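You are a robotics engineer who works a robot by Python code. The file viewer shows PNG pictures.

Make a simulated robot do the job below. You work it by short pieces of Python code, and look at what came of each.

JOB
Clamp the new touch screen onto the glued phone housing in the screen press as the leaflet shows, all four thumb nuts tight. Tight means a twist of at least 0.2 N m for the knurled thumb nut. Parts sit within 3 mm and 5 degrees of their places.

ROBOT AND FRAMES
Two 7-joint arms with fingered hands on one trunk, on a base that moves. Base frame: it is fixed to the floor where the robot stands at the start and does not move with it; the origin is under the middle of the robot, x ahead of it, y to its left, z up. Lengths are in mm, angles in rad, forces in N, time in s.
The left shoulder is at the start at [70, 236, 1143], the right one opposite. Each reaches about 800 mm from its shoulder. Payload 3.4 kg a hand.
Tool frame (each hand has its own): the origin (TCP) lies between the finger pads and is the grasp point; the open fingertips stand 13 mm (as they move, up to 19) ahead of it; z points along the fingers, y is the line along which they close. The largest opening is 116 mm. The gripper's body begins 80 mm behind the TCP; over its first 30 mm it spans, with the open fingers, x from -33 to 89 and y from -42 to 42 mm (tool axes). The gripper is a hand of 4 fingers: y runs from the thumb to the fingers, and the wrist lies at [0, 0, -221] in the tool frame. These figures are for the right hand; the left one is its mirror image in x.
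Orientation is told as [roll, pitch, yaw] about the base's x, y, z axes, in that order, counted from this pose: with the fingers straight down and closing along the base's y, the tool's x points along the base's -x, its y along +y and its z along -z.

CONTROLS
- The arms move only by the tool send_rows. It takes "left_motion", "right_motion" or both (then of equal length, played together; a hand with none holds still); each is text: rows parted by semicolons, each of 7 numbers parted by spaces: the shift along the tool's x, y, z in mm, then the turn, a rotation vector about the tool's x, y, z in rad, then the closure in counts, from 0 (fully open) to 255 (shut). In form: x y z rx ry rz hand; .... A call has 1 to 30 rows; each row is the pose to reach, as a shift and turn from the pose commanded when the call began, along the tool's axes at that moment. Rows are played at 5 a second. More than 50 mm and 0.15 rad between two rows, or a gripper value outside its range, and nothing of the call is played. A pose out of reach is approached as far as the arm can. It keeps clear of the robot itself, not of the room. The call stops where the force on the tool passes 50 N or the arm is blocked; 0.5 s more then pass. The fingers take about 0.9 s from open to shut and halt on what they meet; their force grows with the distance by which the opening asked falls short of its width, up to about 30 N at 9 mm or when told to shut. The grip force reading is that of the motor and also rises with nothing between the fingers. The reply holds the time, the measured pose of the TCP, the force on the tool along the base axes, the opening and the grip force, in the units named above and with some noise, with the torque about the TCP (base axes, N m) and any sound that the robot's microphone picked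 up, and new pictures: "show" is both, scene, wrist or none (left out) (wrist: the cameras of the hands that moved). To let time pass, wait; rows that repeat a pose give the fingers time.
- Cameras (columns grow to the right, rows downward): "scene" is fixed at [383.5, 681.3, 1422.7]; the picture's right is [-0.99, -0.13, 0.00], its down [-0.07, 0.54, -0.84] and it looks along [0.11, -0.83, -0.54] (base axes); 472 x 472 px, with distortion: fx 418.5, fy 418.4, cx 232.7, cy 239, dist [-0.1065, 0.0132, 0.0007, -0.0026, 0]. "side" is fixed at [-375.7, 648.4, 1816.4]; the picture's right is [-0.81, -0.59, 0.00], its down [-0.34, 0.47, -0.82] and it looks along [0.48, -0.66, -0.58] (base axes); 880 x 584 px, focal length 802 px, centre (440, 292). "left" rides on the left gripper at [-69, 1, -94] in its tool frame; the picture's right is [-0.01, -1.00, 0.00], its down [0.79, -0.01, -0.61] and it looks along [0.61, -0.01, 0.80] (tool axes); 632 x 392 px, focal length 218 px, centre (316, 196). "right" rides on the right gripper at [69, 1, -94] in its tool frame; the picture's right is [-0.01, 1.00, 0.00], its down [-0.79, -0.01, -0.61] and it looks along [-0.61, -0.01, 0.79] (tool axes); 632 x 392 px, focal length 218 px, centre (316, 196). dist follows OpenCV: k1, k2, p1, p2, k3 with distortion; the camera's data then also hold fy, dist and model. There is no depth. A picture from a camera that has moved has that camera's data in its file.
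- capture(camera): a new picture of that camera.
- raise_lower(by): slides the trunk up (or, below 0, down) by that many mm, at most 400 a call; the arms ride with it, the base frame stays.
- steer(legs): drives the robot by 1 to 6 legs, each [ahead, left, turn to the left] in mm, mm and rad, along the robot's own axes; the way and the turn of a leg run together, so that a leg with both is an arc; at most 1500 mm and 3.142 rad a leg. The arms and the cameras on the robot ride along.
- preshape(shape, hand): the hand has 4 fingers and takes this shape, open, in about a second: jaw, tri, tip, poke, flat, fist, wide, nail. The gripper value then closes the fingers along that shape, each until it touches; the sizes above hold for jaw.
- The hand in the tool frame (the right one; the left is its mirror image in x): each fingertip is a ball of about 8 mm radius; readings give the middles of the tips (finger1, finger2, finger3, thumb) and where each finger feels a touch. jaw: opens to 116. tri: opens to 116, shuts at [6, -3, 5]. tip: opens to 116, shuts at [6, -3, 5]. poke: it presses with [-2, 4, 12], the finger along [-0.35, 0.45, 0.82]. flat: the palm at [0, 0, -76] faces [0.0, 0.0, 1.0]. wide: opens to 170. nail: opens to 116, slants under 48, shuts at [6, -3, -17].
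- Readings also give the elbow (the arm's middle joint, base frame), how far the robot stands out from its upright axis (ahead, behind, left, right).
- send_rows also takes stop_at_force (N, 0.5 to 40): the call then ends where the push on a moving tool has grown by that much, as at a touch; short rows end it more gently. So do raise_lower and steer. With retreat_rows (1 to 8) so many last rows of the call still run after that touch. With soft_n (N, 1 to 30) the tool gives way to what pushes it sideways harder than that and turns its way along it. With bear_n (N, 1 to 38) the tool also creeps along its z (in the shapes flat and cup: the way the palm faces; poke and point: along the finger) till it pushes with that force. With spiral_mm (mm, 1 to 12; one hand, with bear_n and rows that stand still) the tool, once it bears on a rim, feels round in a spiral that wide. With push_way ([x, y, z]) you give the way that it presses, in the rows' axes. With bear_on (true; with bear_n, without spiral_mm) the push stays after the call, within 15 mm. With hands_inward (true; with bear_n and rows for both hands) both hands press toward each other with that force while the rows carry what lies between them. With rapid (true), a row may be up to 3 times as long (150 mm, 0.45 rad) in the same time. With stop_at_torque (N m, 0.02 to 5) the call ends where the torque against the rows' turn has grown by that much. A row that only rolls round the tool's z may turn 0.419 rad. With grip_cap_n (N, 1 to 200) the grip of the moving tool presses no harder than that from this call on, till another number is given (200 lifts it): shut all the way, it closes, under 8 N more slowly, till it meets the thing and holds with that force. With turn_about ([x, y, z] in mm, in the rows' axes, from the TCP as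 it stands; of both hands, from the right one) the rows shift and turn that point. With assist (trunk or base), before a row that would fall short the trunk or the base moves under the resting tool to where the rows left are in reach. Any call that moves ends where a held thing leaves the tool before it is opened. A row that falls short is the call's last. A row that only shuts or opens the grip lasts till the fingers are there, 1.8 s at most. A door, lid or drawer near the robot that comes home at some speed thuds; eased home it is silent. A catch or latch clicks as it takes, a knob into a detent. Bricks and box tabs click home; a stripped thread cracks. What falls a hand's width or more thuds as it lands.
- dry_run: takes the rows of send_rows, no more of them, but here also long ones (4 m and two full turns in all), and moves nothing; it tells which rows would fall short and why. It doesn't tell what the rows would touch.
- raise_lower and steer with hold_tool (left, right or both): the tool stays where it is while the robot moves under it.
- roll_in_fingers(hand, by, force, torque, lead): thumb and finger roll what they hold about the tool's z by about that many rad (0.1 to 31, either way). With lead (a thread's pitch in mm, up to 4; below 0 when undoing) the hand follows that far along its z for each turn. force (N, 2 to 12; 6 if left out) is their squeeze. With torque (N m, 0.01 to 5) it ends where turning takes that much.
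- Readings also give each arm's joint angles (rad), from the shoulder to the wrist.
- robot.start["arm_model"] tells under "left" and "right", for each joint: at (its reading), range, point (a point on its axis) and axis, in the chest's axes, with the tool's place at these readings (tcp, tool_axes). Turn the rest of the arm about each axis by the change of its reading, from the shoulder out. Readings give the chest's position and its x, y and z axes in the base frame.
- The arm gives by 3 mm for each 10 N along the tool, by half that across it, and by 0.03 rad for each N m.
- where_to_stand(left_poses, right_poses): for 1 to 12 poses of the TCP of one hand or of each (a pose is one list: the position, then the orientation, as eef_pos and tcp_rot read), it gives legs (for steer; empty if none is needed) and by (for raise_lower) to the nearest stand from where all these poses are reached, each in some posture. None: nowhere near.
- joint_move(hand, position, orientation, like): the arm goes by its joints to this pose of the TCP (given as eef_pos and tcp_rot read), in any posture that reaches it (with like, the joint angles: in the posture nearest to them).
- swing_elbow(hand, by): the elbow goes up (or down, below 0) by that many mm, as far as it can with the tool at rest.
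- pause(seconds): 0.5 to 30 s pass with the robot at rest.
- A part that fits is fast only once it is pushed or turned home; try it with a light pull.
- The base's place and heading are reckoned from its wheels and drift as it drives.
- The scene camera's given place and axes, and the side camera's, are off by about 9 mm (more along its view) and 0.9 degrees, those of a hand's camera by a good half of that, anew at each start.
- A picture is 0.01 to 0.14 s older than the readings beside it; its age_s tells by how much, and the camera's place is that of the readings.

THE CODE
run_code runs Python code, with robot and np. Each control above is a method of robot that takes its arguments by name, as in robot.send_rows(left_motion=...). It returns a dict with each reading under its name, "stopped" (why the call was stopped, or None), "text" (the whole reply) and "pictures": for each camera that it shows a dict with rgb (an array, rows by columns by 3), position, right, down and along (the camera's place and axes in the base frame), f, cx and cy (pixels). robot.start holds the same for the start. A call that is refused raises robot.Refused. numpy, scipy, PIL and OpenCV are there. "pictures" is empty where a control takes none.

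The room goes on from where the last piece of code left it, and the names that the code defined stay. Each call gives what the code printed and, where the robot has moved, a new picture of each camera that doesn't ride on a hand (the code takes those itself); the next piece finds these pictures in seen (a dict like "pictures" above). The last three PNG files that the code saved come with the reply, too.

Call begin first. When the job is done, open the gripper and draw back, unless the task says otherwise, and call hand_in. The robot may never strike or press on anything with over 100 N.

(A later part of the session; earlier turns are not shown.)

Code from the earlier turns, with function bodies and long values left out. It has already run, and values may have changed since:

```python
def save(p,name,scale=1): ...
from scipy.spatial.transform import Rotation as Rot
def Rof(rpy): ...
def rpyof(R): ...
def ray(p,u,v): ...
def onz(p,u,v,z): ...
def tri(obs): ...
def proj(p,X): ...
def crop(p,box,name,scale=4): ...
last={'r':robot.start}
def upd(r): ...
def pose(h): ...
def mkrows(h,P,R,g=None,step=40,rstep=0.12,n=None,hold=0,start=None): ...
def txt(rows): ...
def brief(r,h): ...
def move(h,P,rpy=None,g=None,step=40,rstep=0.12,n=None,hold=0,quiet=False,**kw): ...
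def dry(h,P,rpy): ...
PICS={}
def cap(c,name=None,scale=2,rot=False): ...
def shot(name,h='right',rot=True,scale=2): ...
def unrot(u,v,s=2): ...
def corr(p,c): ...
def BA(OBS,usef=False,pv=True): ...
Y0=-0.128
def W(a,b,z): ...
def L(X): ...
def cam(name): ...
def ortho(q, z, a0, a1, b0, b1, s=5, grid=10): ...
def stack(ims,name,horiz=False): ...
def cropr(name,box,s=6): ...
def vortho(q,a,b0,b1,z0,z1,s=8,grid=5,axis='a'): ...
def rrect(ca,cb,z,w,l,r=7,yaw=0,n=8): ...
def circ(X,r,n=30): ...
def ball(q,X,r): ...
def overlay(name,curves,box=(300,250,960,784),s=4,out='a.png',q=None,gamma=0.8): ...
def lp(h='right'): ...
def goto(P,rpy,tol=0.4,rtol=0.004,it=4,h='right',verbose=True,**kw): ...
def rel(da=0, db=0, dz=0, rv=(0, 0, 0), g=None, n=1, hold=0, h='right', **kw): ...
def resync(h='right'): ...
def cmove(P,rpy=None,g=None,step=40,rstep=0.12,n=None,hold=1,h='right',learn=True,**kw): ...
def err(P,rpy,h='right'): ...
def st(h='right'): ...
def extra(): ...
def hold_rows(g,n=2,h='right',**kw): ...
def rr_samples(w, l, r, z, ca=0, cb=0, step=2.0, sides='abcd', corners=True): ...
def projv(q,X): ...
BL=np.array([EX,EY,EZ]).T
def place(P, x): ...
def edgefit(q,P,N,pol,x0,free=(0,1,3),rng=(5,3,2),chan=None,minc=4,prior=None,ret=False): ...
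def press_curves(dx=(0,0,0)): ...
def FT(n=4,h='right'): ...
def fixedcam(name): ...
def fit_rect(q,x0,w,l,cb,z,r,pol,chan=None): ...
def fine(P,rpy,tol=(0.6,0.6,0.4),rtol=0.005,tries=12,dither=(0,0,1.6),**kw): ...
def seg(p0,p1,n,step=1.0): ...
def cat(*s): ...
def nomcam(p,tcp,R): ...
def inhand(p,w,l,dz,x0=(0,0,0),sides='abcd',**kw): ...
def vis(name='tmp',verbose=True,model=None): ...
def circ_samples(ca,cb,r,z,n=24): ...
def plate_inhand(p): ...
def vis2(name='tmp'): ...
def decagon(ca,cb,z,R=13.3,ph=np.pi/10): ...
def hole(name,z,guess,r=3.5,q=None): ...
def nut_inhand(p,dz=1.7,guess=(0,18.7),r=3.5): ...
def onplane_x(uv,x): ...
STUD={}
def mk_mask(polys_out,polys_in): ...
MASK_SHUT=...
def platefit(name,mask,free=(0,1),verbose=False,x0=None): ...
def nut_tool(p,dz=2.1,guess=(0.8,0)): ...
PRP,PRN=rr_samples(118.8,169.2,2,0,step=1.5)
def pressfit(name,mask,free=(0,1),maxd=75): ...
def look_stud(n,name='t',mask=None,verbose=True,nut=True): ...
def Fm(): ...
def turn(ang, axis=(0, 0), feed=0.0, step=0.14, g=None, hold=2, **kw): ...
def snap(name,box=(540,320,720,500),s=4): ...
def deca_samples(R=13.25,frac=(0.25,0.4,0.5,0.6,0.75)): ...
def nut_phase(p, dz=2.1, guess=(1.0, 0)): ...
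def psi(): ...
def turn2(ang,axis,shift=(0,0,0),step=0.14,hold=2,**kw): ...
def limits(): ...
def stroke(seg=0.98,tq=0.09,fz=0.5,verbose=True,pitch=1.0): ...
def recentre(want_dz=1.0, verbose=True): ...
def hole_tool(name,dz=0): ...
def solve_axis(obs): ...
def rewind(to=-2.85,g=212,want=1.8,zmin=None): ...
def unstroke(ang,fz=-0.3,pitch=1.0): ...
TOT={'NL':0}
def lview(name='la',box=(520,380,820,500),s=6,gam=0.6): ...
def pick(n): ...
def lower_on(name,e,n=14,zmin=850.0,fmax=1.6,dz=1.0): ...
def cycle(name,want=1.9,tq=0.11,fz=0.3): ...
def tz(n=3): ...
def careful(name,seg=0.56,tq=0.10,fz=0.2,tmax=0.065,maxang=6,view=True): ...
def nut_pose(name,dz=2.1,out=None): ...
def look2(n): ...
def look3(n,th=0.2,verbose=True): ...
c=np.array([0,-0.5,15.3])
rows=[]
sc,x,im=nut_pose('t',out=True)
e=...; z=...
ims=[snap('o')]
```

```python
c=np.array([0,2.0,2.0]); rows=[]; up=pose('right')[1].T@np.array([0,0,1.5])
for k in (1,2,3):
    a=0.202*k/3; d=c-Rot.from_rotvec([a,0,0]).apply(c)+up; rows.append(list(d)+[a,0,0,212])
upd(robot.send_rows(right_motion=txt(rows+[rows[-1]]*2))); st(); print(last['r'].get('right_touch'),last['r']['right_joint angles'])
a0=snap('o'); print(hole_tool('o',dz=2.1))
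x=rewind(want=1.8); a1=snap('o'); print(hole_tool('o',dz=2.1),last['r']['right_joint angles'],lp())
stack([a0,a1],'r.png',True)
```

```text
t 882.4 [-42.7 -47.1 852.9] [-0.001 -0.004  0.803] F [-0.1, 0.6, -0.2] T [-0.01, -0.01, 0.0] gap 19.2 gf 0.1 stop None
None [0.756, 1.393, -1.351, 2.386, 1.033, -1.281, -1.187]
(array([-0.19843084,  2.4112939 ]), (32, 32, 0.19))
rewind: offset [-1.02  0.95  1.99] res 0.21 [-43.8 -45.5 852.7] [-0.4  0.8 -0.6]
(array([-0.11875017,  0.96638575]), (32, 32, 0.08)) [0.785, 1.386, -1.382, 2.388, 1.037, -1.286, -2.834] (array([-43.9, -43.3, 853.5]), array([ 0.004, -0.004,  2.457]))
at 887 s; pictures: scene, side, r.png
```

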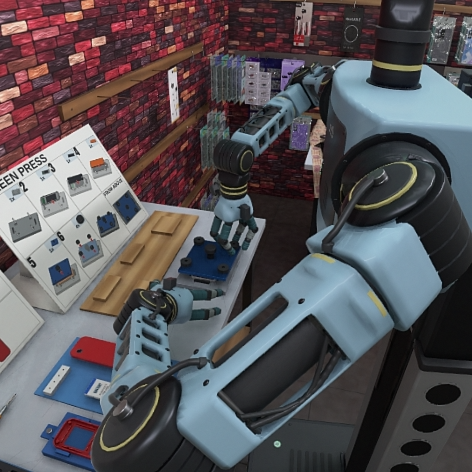

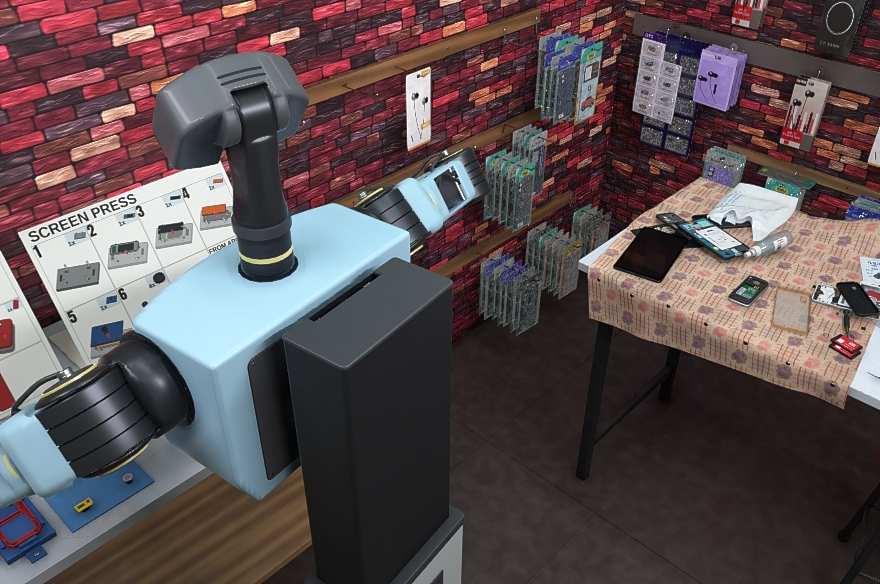

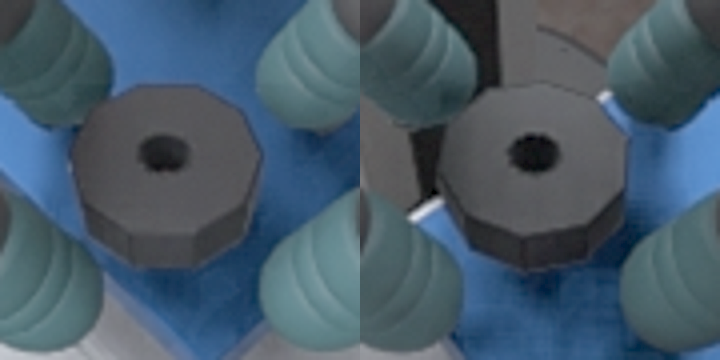

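```python
TOT['NR']=0
hold_rows(255,4); snap('o'); print('grip',hole_tool('o',dz=2.1)[0].round(2),Fm().round(1),last['r']['right_grasp_force'],last['r']['right_fingertips'])
t,s=stroke(seg=0.98,tq=0.12,fz=1.2); TOT['NR']+=t; print(TOT,s)
ims=[lview()]
if not s:
    s=cycle('NR'); ims.append(lview())
stack(ims,'l.png'); snap('o').save('r.png')
```

```text
grip [-1.09  0.47] [ 0.8 -0.7  0.3] 29.8 [[19.4, 4.4, 5.4], [-18.9, 2.9, 2.9], [-19.0, -2.9, 4.4], [20.0, -1.0, 2.9]]
  psi 1.48 [-44.  -45.4 852.1] [ 0.5 -0.7 -0.2] [-0.01, -0.01, 0.04] (np.float64(0.32), np.float64(1.3), array([0.54, 0.69])) None
  psi 0.50 [-45.2 -45.6 851.1] [ 0.6 -0.6  0.4] [-0.02, -0.05, 0.02] (np.float64(0.26), np.float64(0.78), array([0.6 , 0.57])) None
  psi -0.48 [-45.7 -46.1 851. ] [ 2.9 -0.4  0.8] [0.01, -0.03, 0.05] (np.float64(0.22), np.float64(0.68), array([0.74, 0.56])) None
  psi -1.46 [-44.8 -45.9 849.6] [ 1.3 -2.2  1.1] [0.02, -0.01, 0.0] (np.float64(0.26), np.float64(1.02), array([0.54, 0.1 ])) None
  psi -2.44 [-45.4 -45.5 849.9] [-1.8 -3.4  1.5] [0.0, 0.06, 0.0] (np.float64(0.34), np.float64(0.86), array([0.75, 0.  ])) None
  psi -3.24 [-44.9 -45.3 850.1] [-2.1 -2.   0.1] [-0.03, 0.01, 0.07] (np.float64(0.34), np.float64(0.51), array([0.92, 0.15])) None
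{'NL': np.float64(24.736741228718337), 'FL': np.float64(23.63892653589793), 'NR': np.float64(5.699185307179587)} False
rewind: offset [-0.23  0.23  0.77] res 0.34 [-44.1 -46.  850.6] [ 0.7  0.2 -0.8]
grip [-1.02 -0.01] [-0.6  0.2  0.1] 21.6 [[18.9, 4.4, 3.7], [-18.4, 1.8, 1.8], [-18.6, -4.1, 2.8], [19.0, -2.2, 1.3]]
  psi 1.46 [-44.  -46.3 851. ] [-1.1  2.   0.2] [0.02, 0.0, 0.03] (np.float64(0.34), np.float64(1.05), array([0.27, 0.57])) None
  psi 0.48 [-43.9 -46.4 850.9] [-1.3  2.2  0.1] [0.0, 0.0, 0.01] (np.float64(0.34), np.float64(0.79), array([0.53, 0.7 ])) None
  psi -0.50 [-44.2 -46.5 850.9] [2.5 1.9 0. ] [-0.02, 0.0, 0.01] (np.float64(0.32), np.float64(0.62), array([0.26, 0.9 ])) None
  psi -1.48 [-44.  -45.4 849.7] [2.4 0.6 0.1] [-0.03, 0.0, 0.05] (np.float64(0.32), np.float64(1.11), array([0.  , 0.69])) None
  psi -2.46 [-43.9 -45.1 849.4] [-1.3 -4.3 -0.2] [0.0, 0.01, 0.01] (np.float64(0.34), np.float64(1.09), array([0.13, 0.31])) None
  psi -3.25 [-43.9 -45.  849.3] [-0.2 -3.7  0.1] [0.0, 0.04, 0.08] (np.float64(0.36), np.float64(0.85), array([0.51, 0.4 ])) None
{'NL': np.float64(24.736741228718337), 'FL': np.float64(23.63892653589793), 'NR': np.float64(11.384370614359174)} False
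at 925 s; pictures: scene, side, l.png, r.png
```

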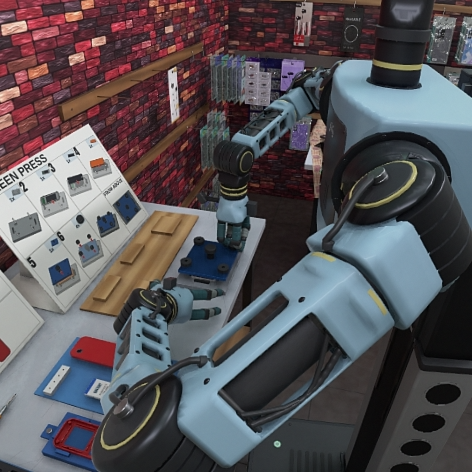

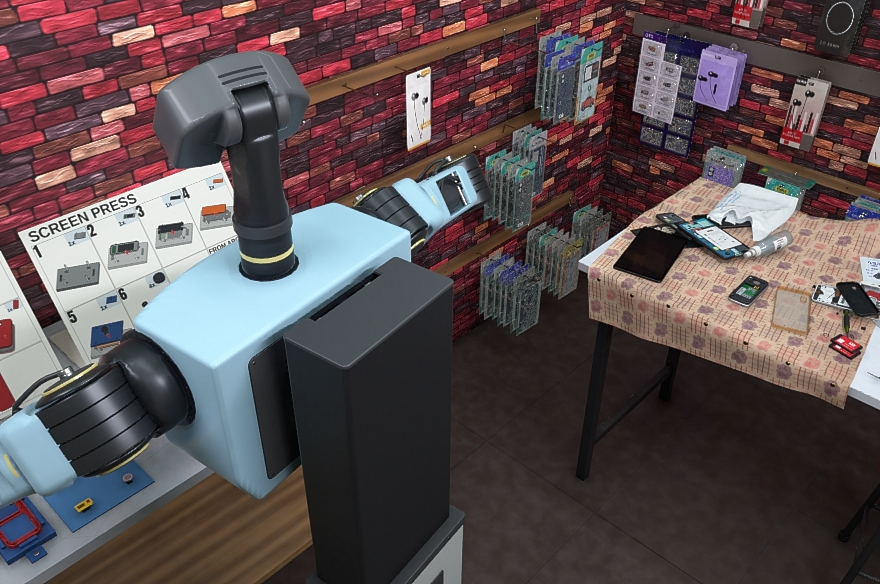

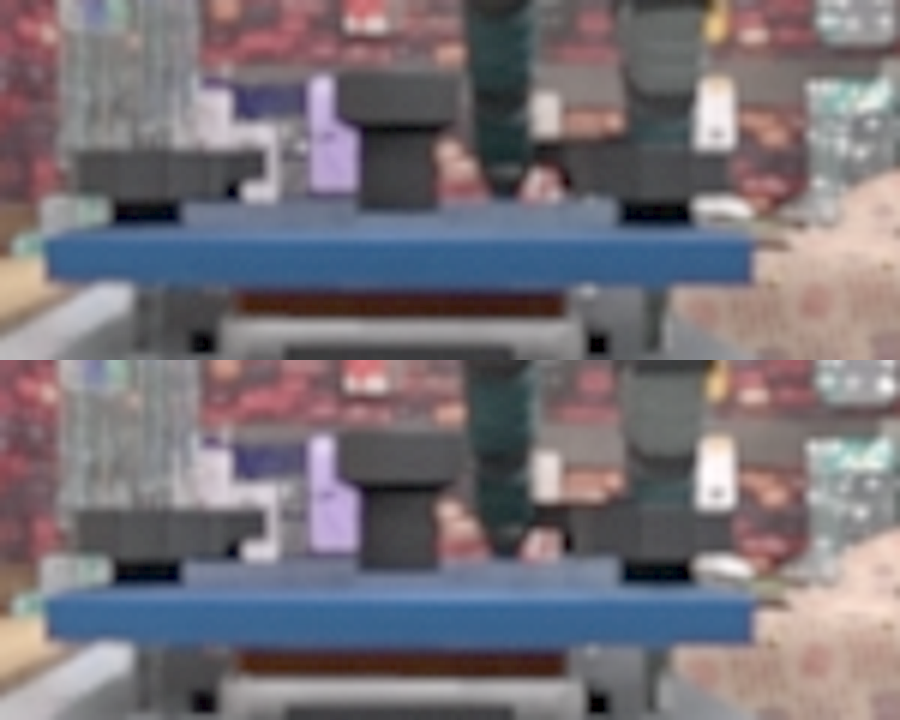

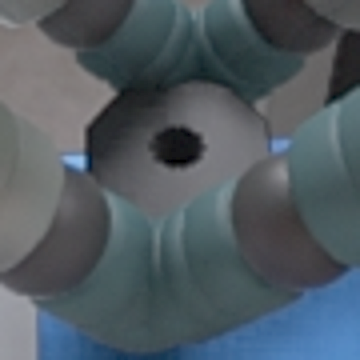

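```python
F=Fm(); rel(0.15*F[0],0.15*F[1],0,hold=0)
s=cycle('NR',want=2.1)
if not s:
    F=Fm(); rel(0.15*F[0],0.15*F[1],0.5,hold=0)
    x=rewind(want=2.1)
    hold_rows(255,5); snap('o'); print('grip',hole_tool('o',dz=2.1)[0].round(2),Fm().round(1),last['r']['right_grasp_force'],last['r']['right_fingertips'])
    s,ims=careful('NR',seg=0.72,tmax=0.085)
lview().save('l.png'); snap('o').save('r.png')
```

```text
rewind: offset [-0.23  0.37  1.55] res 0.63 [-44.5 -44.9 850.3] [ 0.8  0.3 -0.5]
grip [-1.09  0.92] [-0.1 -0.3  0.3] 21.1 [[18.9, 6.2, 4.0], [-19.3, 5.3, 2.8], [-18.2, -4.8, 4.0], [18.8, -2.4, 3.2]]
  psi 1.47 [-43.1 -46.5 849.9] [-0.8  2.1  0.2] [0.07, -0.01, 0.02] (np.float64(0.58), np.float64(0.73), array([0.48, 0.38])) None
  psi 0.49 [-43.2 -47.  850.1] [0.2 3.5 0. ] [0.01, -0.03, 0.03] (np.float64(0.36), np.float64(0.59), array([0.85, 0.74])) None
  psi -0.49 [-45.1 -45.8 850.1] [ 2.6  0.9 -0.2] [-0.02, -0.03, 0.01] (np.float64(0.28), np.float64(0.52), array([0.32, 0.79])) None
  psi -1.47 [-45.7 -45.6 849.9] [ 2.9  0.8 -0.1] [0.01, -0.03, 0.02] (np.float64(0.38), np.float64(0.79), array([0.75, 0.76])) None
  psi -2.45 [-45.8 -44.6 848.7] [ 0.1 -2.8 -0.1] [0.01, -0.01, 0.05] (np.float64(0.42), np.float64(1.01), array([0.52, 0.56])) None
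  psi -3.24 [-45.5 -44.6 848.9] [-0.5 -1.4 -0.5] [-0.04, 0.0, 0.01] (np.float64(0.54), np.float64(0.79), array([0.68, 0.81])) None
{'NL': np.float64(24.736741228718337), 'FL': np.float64(23.63892653589793), 'NR': np.float64(17.075555921538758)} False
rewind: offset [ 0.63 -0.13  2.42] res 0.30 [-43.3 -45.4 851.8] [ 0.4 -0.5 -0.6]
grip [-0.8   0.72] [-0.5  0.4  0.1] 20.4 [[18.8, 5.6, 4.5], [-18.5, 3.8, 1.5], [-19.1, -3.4, 4.0], [19.7, -0.5, 2.3]]
  tot 17.80 psi 1.73 [-43.9 -45.6 850.2] [-3.1  1.3  0. ] Tz 0.030 (np.float64(0.18), np.float64(0.66), array([1.1, 0.6])) None
  tot 18.52 psi 1.01 [-44.3 -45.1 848. ] [ 0.3 -0.8 -0.2] Tz 0.053 (np.float64(0.56), np.float64(0.49), array([0.88, 0.77])) None
  tot 19.24 psi 0.29 [-44.6 -45.4 847.9] [ 1.1 -0.6 -0.1] Tz 0.023 (np.float64(0.28), np.float64(0.41), array([0.63, 0.98])) None
  tot 19.95 psi -0.43 [-44.3 -45.2 848.3] [0.3 0.3 0.4] Tz 0.037 (np.float64(0.48), np.float64(0.41), array([0.47, 1.11])) None
  tot 20.68 psi -1.15 [-44.7 -45.  848.3] [ 1.1 -0.3  0. ] Tz 0.057 (np.float64(0.3), np.float64(0.38), array([0.47, 1.07])) None
  tot 21.39 psi -1.86 [-44.2 -45.8 847.9] [ 1.2 -0.4 -0.1] Tz 0.037 (np.float64(0.14), np.float64(0.93), array([0.5, 1.1])) None
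  tot 22.11 psi -2.59 [-45.6 -44.6 848.8] [ 0.9 -1.1  2. ] Tz 0.070 (np.float64(0.14), np.float64(0.75), array([0.82, 1.12])) None
  tot 22.77 psi -3.25 [-44.3 -44.4 848.9] [-3.   0.3  0.1] Tz 0.033 (np.float64(0.14), np.float64(0.44), array([0.76, 1.09])) None
at 992 s; pictures: scene, side, l.png, r.png
```

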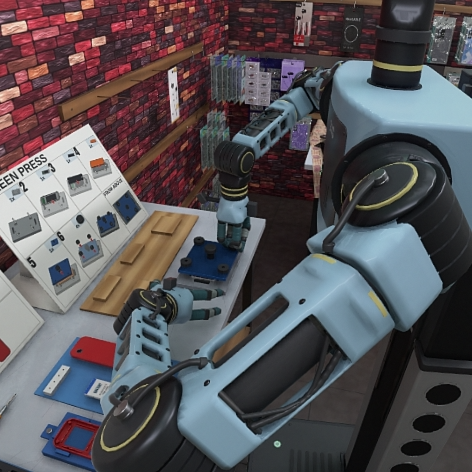

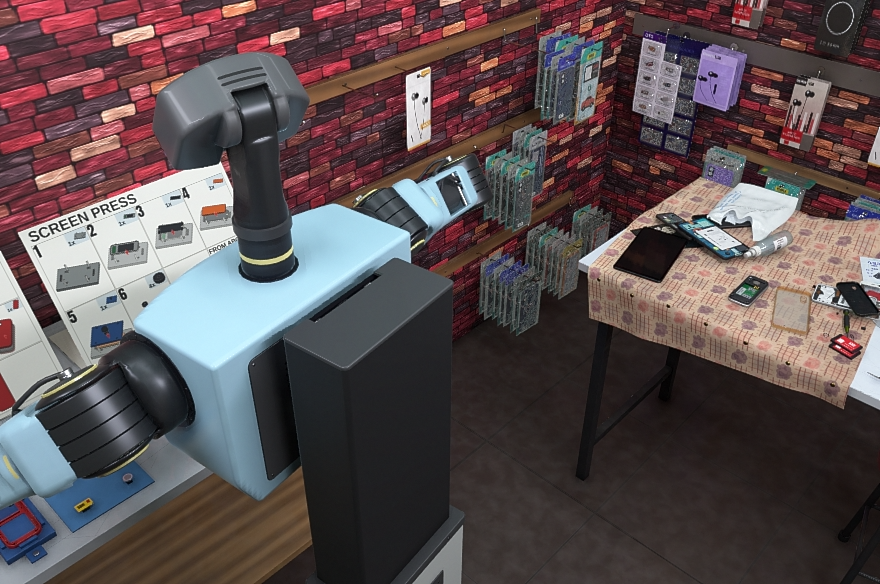

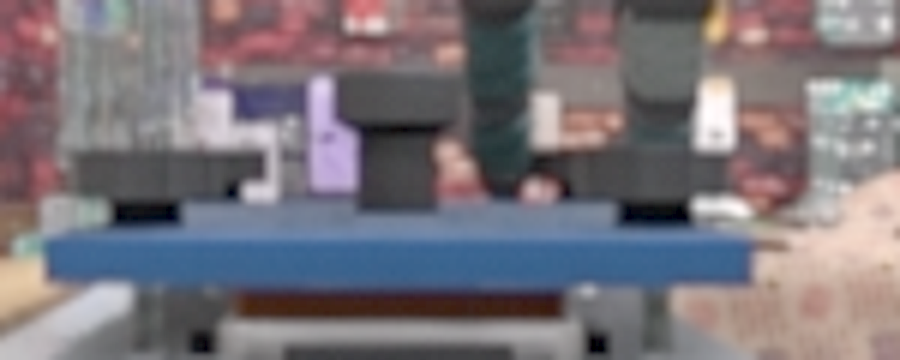

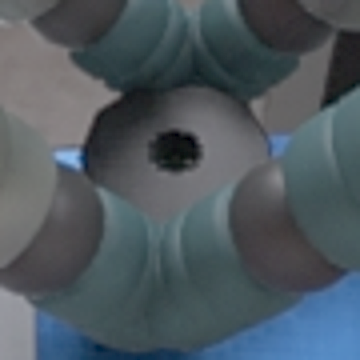

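```python
F=Fm(); rel(0.15*F[0],0.15*F[1],0.5,hold=0)
x=rewind(want=1.9)
hold_rows(255,5); snap('o'); print('grip',hole_tool('o',dz=2.1)[0].round(2),Fm().round(1),last['r']['right_grasp_force'],last['r']['right_fingertips'],last['r'].get('right_touch'))
s,ims=careful('NR',seg=0.42,tmax=0.115,tq=0.12)
lview().save('l.png'); snap('o').save('r.png')
```

```text
rewind: offset [ 0.75 -1.84 -5.89] res 5.49 [-39.1 -47.1 850.8] [ 9.1 -4.7  0.7]
grip [-0.65  5.24] [ 1.2 -1.4 -0.4] 29.6 [[19.8, 4.9, 4.9], [-19.9, 5.3, 4.7], [-19.2, -4.5, 3.4], [18.8, -4.1, 3.0]] None
  tot 23.19 psi 2.03 [-46.5 -49.3 858.5] [-0.  -0.3 -0. ] Tz 0.003 (np.float64(0.62), np.float64(0.86), array([ 0.27, -0.27])) None
  tot 23.61 psi 1.61 [-45.8 -50.5 857.3] [ 0.4 -0.3 -0.2] Tz -0.003 (np.float64(0.58), np.float64(0.88), array([2.28, 0.74])) None
  tot 24.04 psi 1.19 [-48.  -49.7 855.7] [-0.3 -0.1  0.4] Tz 0.003 (np.float64(0.06), np.float64(0.4), array([-0.01,  0.39])) None
  tot 24.46 psi 0.77 [-46.1 -50.1 856.4] [-0.3 -0.1 -0.2] Tz 0.027 (np.float64(0.56), np.float64(0.43), array([0.19, 1.65])) None
  tot 24.87 psi 0.35 [-47.5 -49.4 856.8] [-0.5 -0.2 -0. ] Tz 0.020 (np.float64(0.6), np.float64(0.32), array([ 1.15, -0.86])) None
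  tot 25.30 psi -0.07 [-47.3 -50.1 855.9] [-0.5 -0.3  0.1] Tz -0.003 (np.float64(0.0), np.float64(0.55), array([-1.07,  0.65])) None
  tot 25.71 psi -0.48 [-48.8 -49.9 856.8] [ 0.3  0.3 -0.2] Tz 0.000 (np.float64(0.62), np.float64(1.15), array([0.13, 0.18])) None
  tot 26.13 psi -0.90 [-48.9 -49.5 856.5] [ 0.2 -0.2  0. ] Tz -0.003 (np.float64(0.6), np.float64(0.76), array([1.73, 0.49])) None
  tot 26.56 psi -1.33 [-48.7 -49.9 855.9] [ 0.1 -0.5  0.2] Tz 0.030 (np.float64(0.02), np.float64(0.8), array([1.41, 0.44])) None
  tot 26.98 psi -1.75 [-48.6 -48.9 855.6] [ 0.3 -0.2  0. ] Tz -0.003 (np.float64(0.62), np.float64(1.37), array([0.08, 0.19])) None
  tot 27.40 psi -2.17 [-48.4 -48.6 855.9] [ 0.   0.2 -0. ] Tz 0.000 (np.float64(0.04), np.float64(0.81), array([1.21, 0.47])) None
  tot 27.82 psi -2.59 [-47.6 -48.6 856.8] [ 0.2  0.2 -0. ] Tz 0.023 (np.float64(0.04), np.float64(0.54), array([1.7 , 0.63])) None
  tot 28.24 psi -3.01 [-46.7 -49.2 856.7] [ 0.3  0.2 -0.1] Tz 0.003 (np.float64(0.0), np.float64(0.79), array([1.33, 2.53])) None
  tot 28.47 psi -3.25 [-46.2 -49.  857.5] [ 0.4  0.2 -0. ] Tz 0.007 (np.float64(0.04), np.float64(0.76), array([0.26, 1.53])) None
at 1043 s; pictures: scene, side, l.png, r.png
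```

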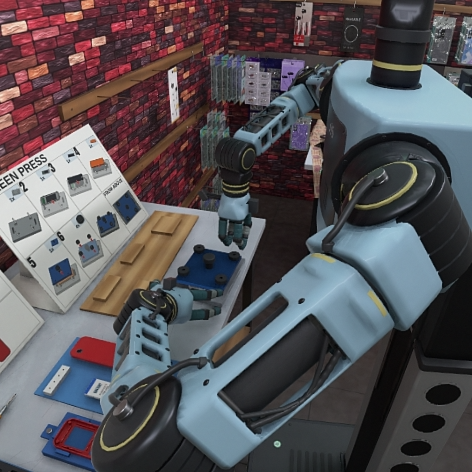

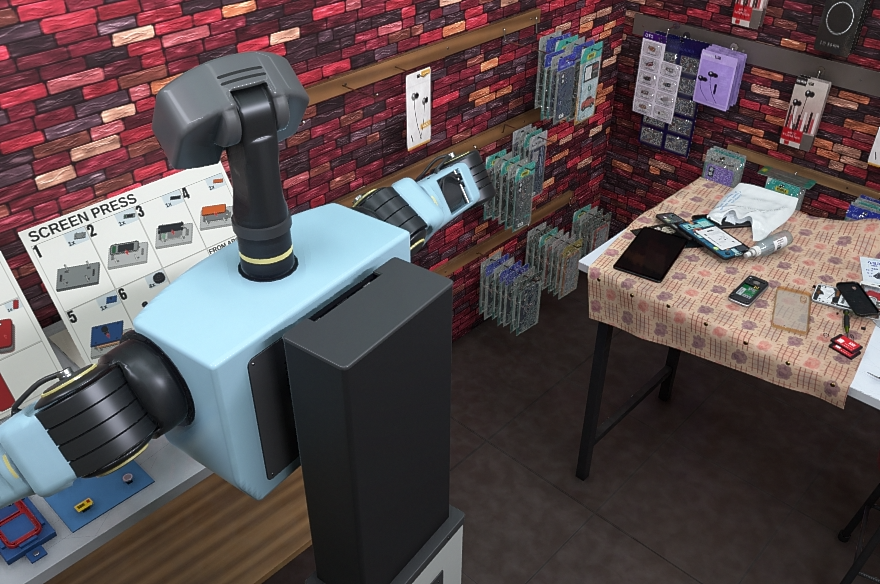

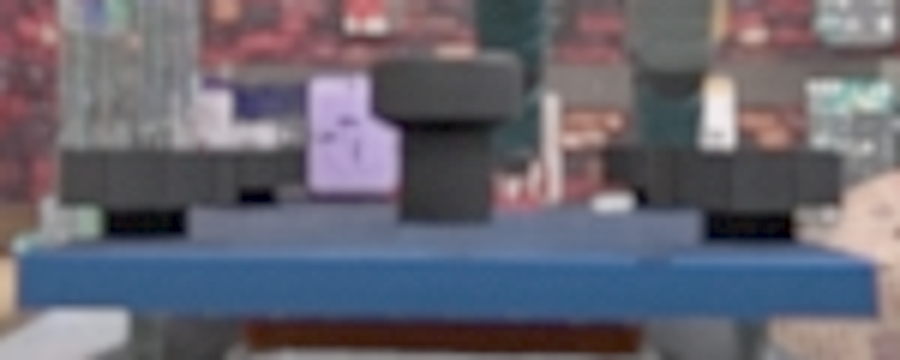

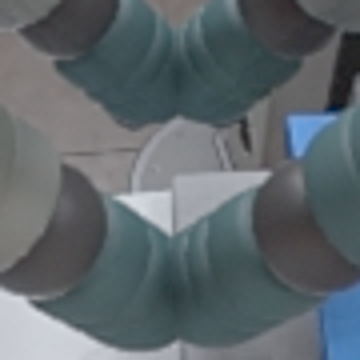

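```python
TOT['NR']=22.77
rel(0,0,45,n=3,hold=0); hold_rows(120,2)
turn2(-(0.0-psi()),(0,0),step=0.147,hold=0); st()
resync(); cmove(W(-10,15,915),[0,0,Y0],g=0,step=25,hold=2); st()
p=shot('p30'); shot('l30','left')
```

```text
t 1050.4 [-47.6 -48.  900.8] [ 0.006  0.002 -0.001] F [0.0, 0.4, 0.3] T [0.0, 0.01, 0.02] gap 61.4 gf 0.0 stop None
t 1051.6 [ -9.   14.5 913.8] [-0.004  0.001  0.   ] F [0.2, -0.1, 0.7] T [0.0, -0.01, 0.03] gap 115.6 gf 0.2 stop None
at 1053 s; pictures: scene, side, p30.png, l30.png
```

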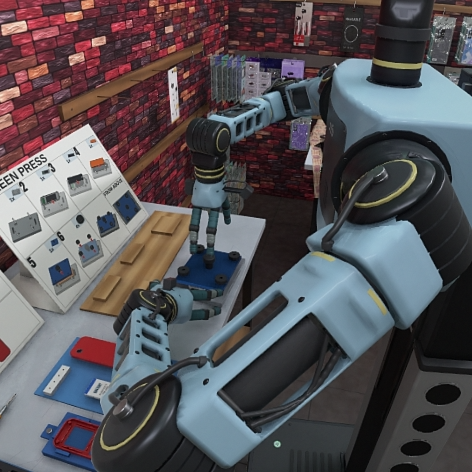

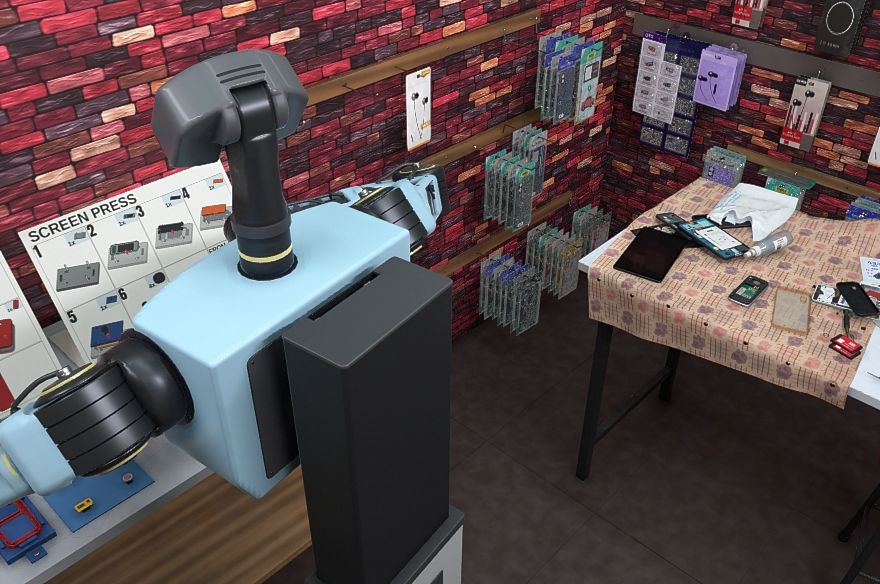

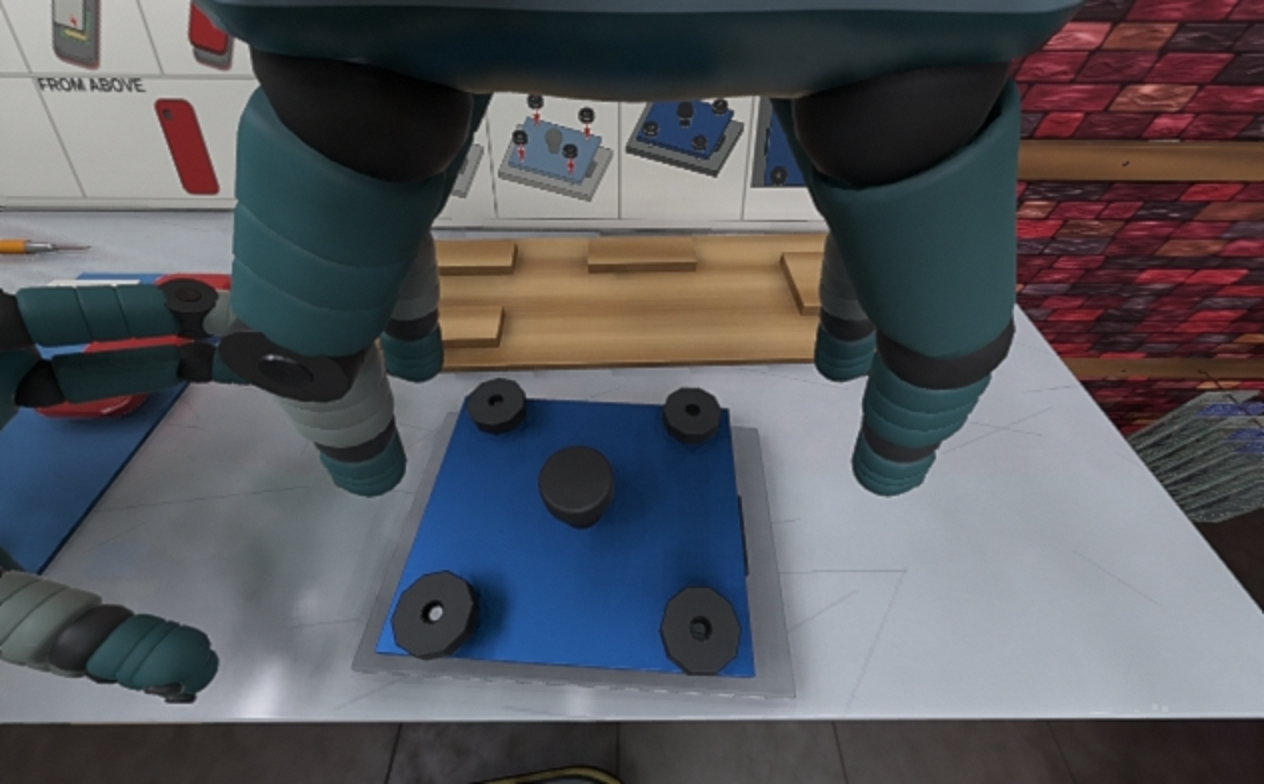

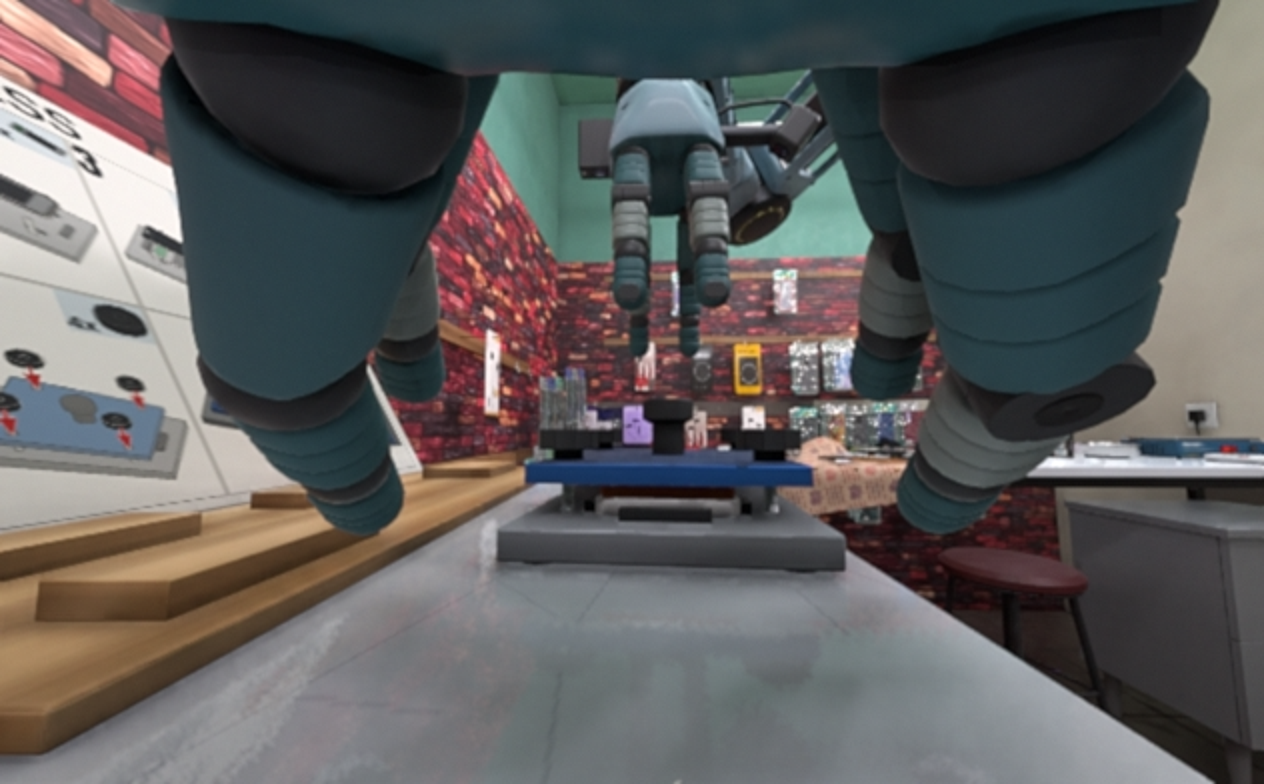

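```python
q=fixedcam('p30')
G={'FL':(496,401),'FR':(692,410),'NL':(435,613),'NR':(699,628)}
H={}
for k,(u,v) in G.items():
    g=L(onz(q,*unrot(u,v),847.2))[:2]; H[k],s=hole('p30',847.2,g); print(k,g.round(1),H[k].round(1),s)
def rigid(H):
    A=np.array([STUD[k] for k in H]); B=np.array([H[k] for k in H]); a0,b0=A.mean(0),B.mean(0)
    th=np.arctan2(np.cross(np.c_[A-a0,np.zeros(len(A))],np.c_[B-b0,np.zeros(len(A))])[:,2].sum(),((A-a0)*(B-b0)).sum())
    Rm=np.array([[np.cos(th),-np.sin(th)],[np.sin(th),np.cos(th)]]); return b0-Rm@a0,th
print(rigid(H))
print('knob',L(onz(q,*unrot(576,479),863)).round(1))
print('table edge',[L(onz(q,*unrot(u,v),800)).round(1) for u,v in ((100,722),(600,720),(1200,716))])
print('press corners',[L(onz(q,*unrot(u,v),810.7)).round(1) for u,v in ((354,667),(795,695),(758,429),(449,413))])
```

```text
FL [36.6 75.1] [36.9 75.2] (32, 32, 0.3)
FR [ 31.7 -13.7] [ 31.8 -14. ] (32, 32, 0.29)
NL [-50.7  79.6] [-50.4  80.5] (30, 32, 0.2)
NR [-55.6  -8.1] [-55.8  -8.7] (32, 32, 0.26)
(array([-9.38663706, 33.27456023]), np.float64(-0.05973717723782266))
knob [ -9.7  34.1 863. ]
table edge [array([-78.8, 214.4, 800. ]), array([-79.5,  25.8, 800. ]), array([ -79.8, -206.5,  800. ])]
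press corners [array([-62.6, 120. , 810.7]), array([-72.5, -47.2, 810.7]), array([ 44.6, -54.7, 810.7]), array([ 55. , 112.7, 810.7])]
at 1053 s; pictures: none, as the robot has not moved
```

```python
K=np.array([-9.4,33.5]); ps=-0.06
T=K+18.7*np.array([np.cos(ps),np.sin(ps)])
cmove(W(T[0],T[1],885),[0,0,Y0+ps],g=160,step=20,hold=2); st()
a0=snap('o',(480,300,800,560),4)
q=fixedcam('o'); Pk,Nk=circ_samples(0,0,13.0,0,40)
r=cmove(W(T[0],T[1],863.5),[0,0,Y0+ps],step=6,hold=2,stop_at_force=3); st(); print(last['r'].get('right_touch'))
a1=snap('o',(480,300,800,560),4); stack([a0,a1],'r.png',True)
lview('la',(480,340,860,540),5).save('l.png')
```

```text
t 1053.9 [  9.3  34.2 885.7] [-0.001 -0.001 -0.06 ] F [0.4, 0.8, -0.5] T [-0.02, -0.03, 0.01] gap 47.6 gf 7.2 stop None
t 1055.3 [  9.2  32.  862.7] [-0.002 -0.001 -0.058] F [0.3, 0.1, 0.1] T [-0.01, 0.0, 0.01] gap 44.3 gf 0.1 stop None
None
at 1055 s; pictures: scene, side, r.png, l.png
```

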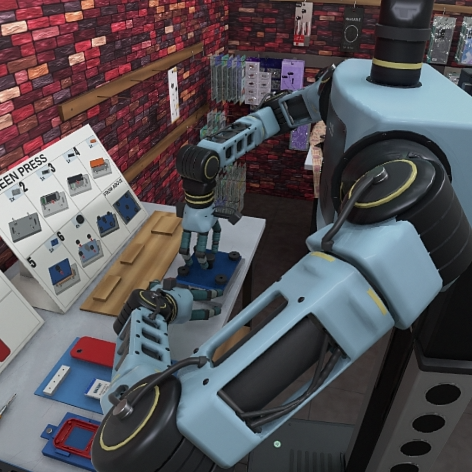

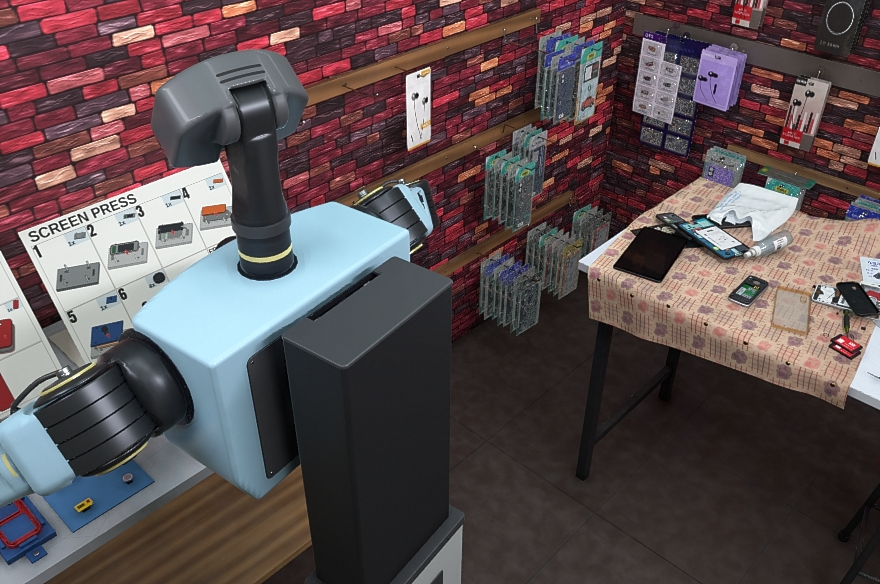

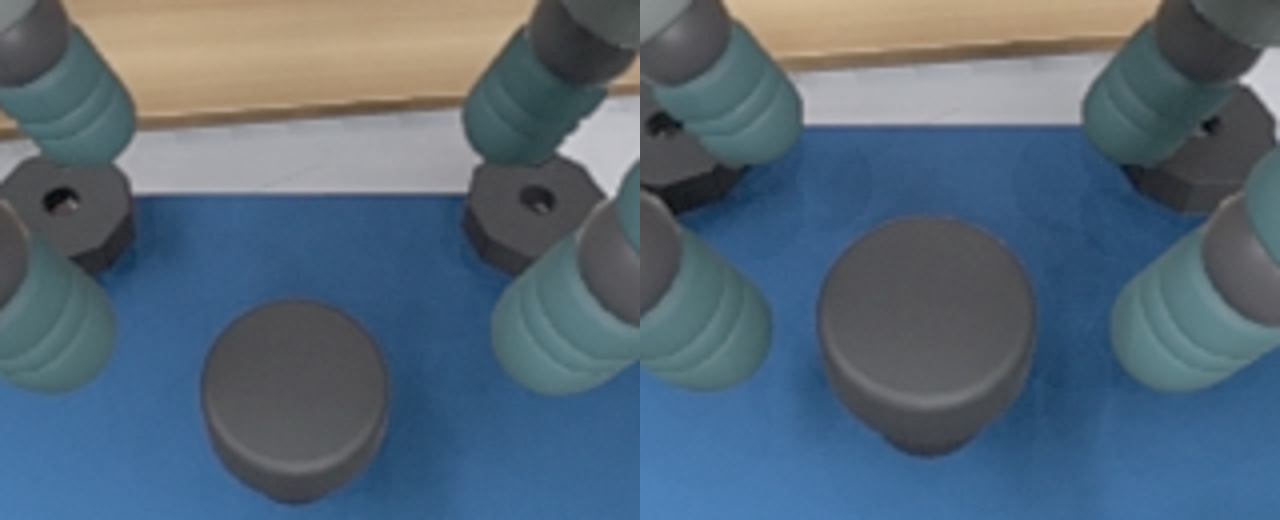

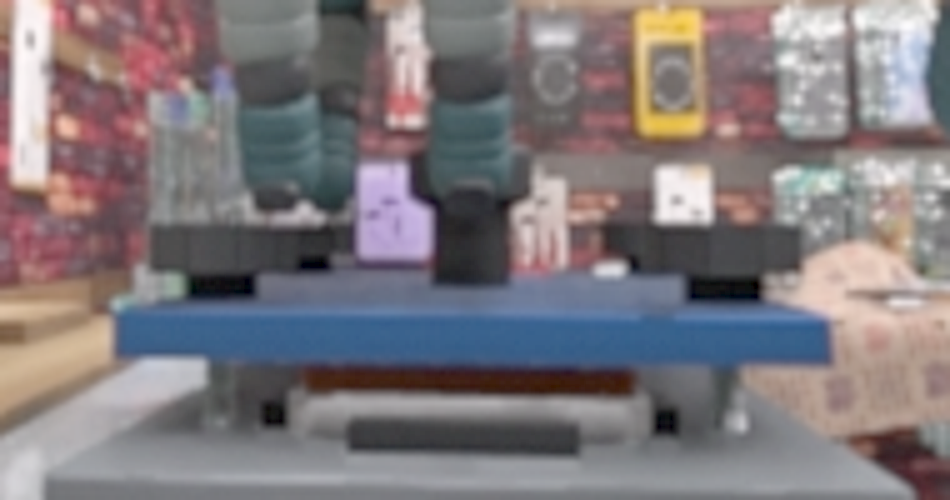

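```python
rel(0,1.7,0,hold=1)
hold_rows(255,5,grip_cap_n=20); st(); print(last['r']['right_fingertips'],last['r'].get('right_touch'),Fm().round(1))
ims=[lview('la',(480,340,860,540),4)]
for k in range(2):
    r=rel(1.5,-3,0.2,n=3,hold=2,stop_at_force=18); print(lp(),Fm().round(1),r['right_torque'],r['stopped'])
ims.append(lview('la',(480,340,860,540),4)); stack(ims,'l.png'); snap('o',(480,300,800,560),3).save('r.png')
```

```text
t 1058.5 [  8.7  34.8 864. ] [-0.003 -0.003 -0.059] F [0.1, -0.8, 0.0] T [-0.01, 0.01, 0.0] gap 15.6 gf 9.5 stop None
[[19.6, 18.5, 3.7], [-18.7, 4.4, 4.7], [-18.9, -6.0, 4.5], [19.1, -19.2, 3.6]] [[18.1, 14.7, 3.9], None, None, [18.3, -13.2, 5.0]] [-0.3 -0.2  0. ]
(array([  8.9,  34.2, 863.7]), array([ 0.   ,  0.   , -0.058])) [-5.   3.5  0.1] [0.06, -0.01, -0.03] None
(array([  9.8,  32.1, 863.5]), array([ 0.003,  0.001, -0.061])) [-7.1  7.2  0.2] [0.13, -0.06, -0.08] None
at 1061 s; pictures: scene, side, l.png, r.png
```

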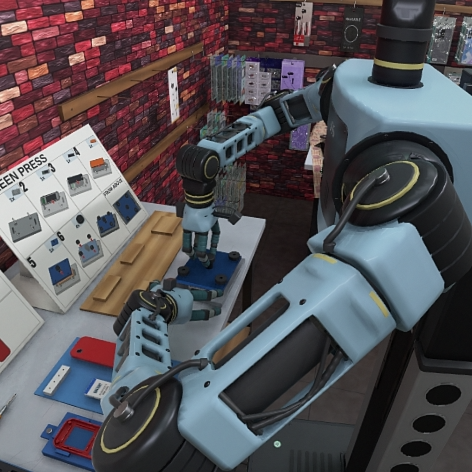

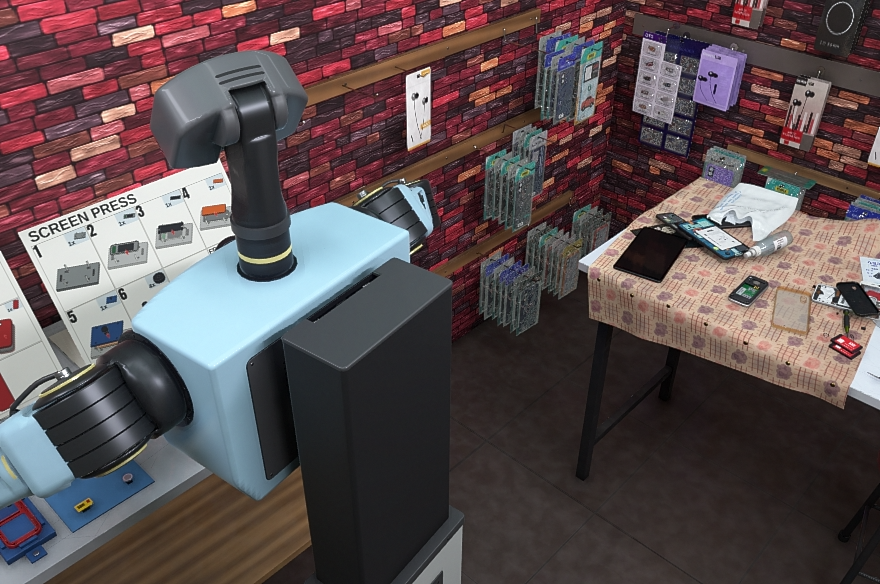

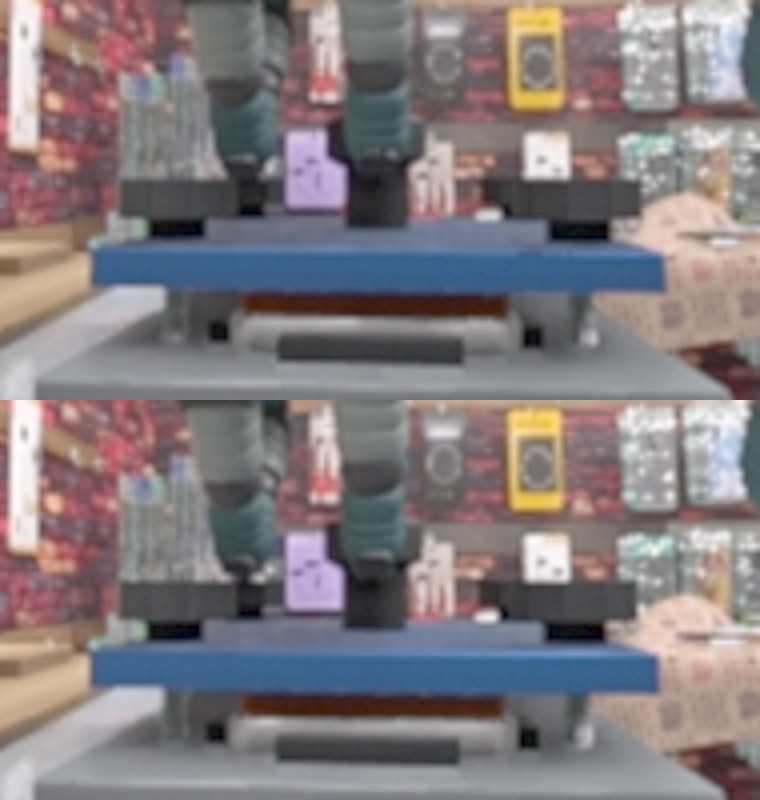

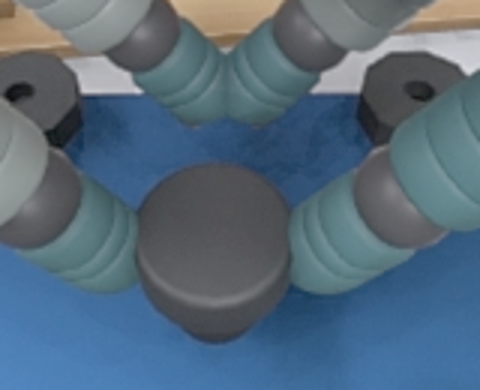

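```python
hold_rows(255,3,grip_cap_n=200); st()
for k in range(4):
    r=turn2(-0.015,(18.7,0),(2.6,-7.8,0.15*(Fm()[2]-0.0)),step=0.002,hold=1,stop_at_force=12) if False else None
    # straight slide with a small turn about the knob
    c=np.array([18.7,0,0]); s=pose('right')[1].T@(BL@np.array([2.6,-7.8,0.15*Fm()[2]])); rows=[]
    for j in range(1,6):
        a=-0.015*j/5; d=c-Rot.from_rotvec([0,0,a]).apply(c)+s*j/5; rows.append(list(d)+[0,0,a,255])
    r=upd(robot.send_rows(right_motion=txt(rows+[rows[-1]]*2),stop_at_force=12)); print(lp(),Fm().round(1),r['right_torque'],r['right_grasp_force'],r['stopped'])
    if r['stopped']: break
lview('la',(480,340,860,540),5).save('l.png'); snap('o',(380,260,900,700),3).save('r.png')
```

```text
t 1061.6 [  9.6  32.  863.4] [ 0.003  0.001 -0.061] F [-6.3, 7.8, 1.0] T [0.16, -0.06, -0.07] gap 14.4 gf 29.3 stop None
(array([ 12.6,  26. , 863.5]), array([ 0.006, -0.001, -0.047])) [-7.4 12.   0.1] [0.17, -0.06, -0.15] 29.6 None
(array([ 14.5,  19.1, 864.5]), array([ 0.004,  0.   , -0.035])) [-6.7 12.6  0.3] [0.13, -0.08, -0.25] 30.0 None
(array([ 17.9,  11.9, 864.8]), array([ 0.003, -0.001, -0.018])) [-4.  13.4 -0. ] [0.1, -0.05, -0.23] 30.0 None
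(array([ 20.5,   5.1, 864.7]), array([ 0.003,  0.   , -0.007])) [-5.6 13.4 -0.3] [0.08, -0.04, -0.26] 29.4 None
at 1068 s; pictures: scene, side, l.png, r.png
```

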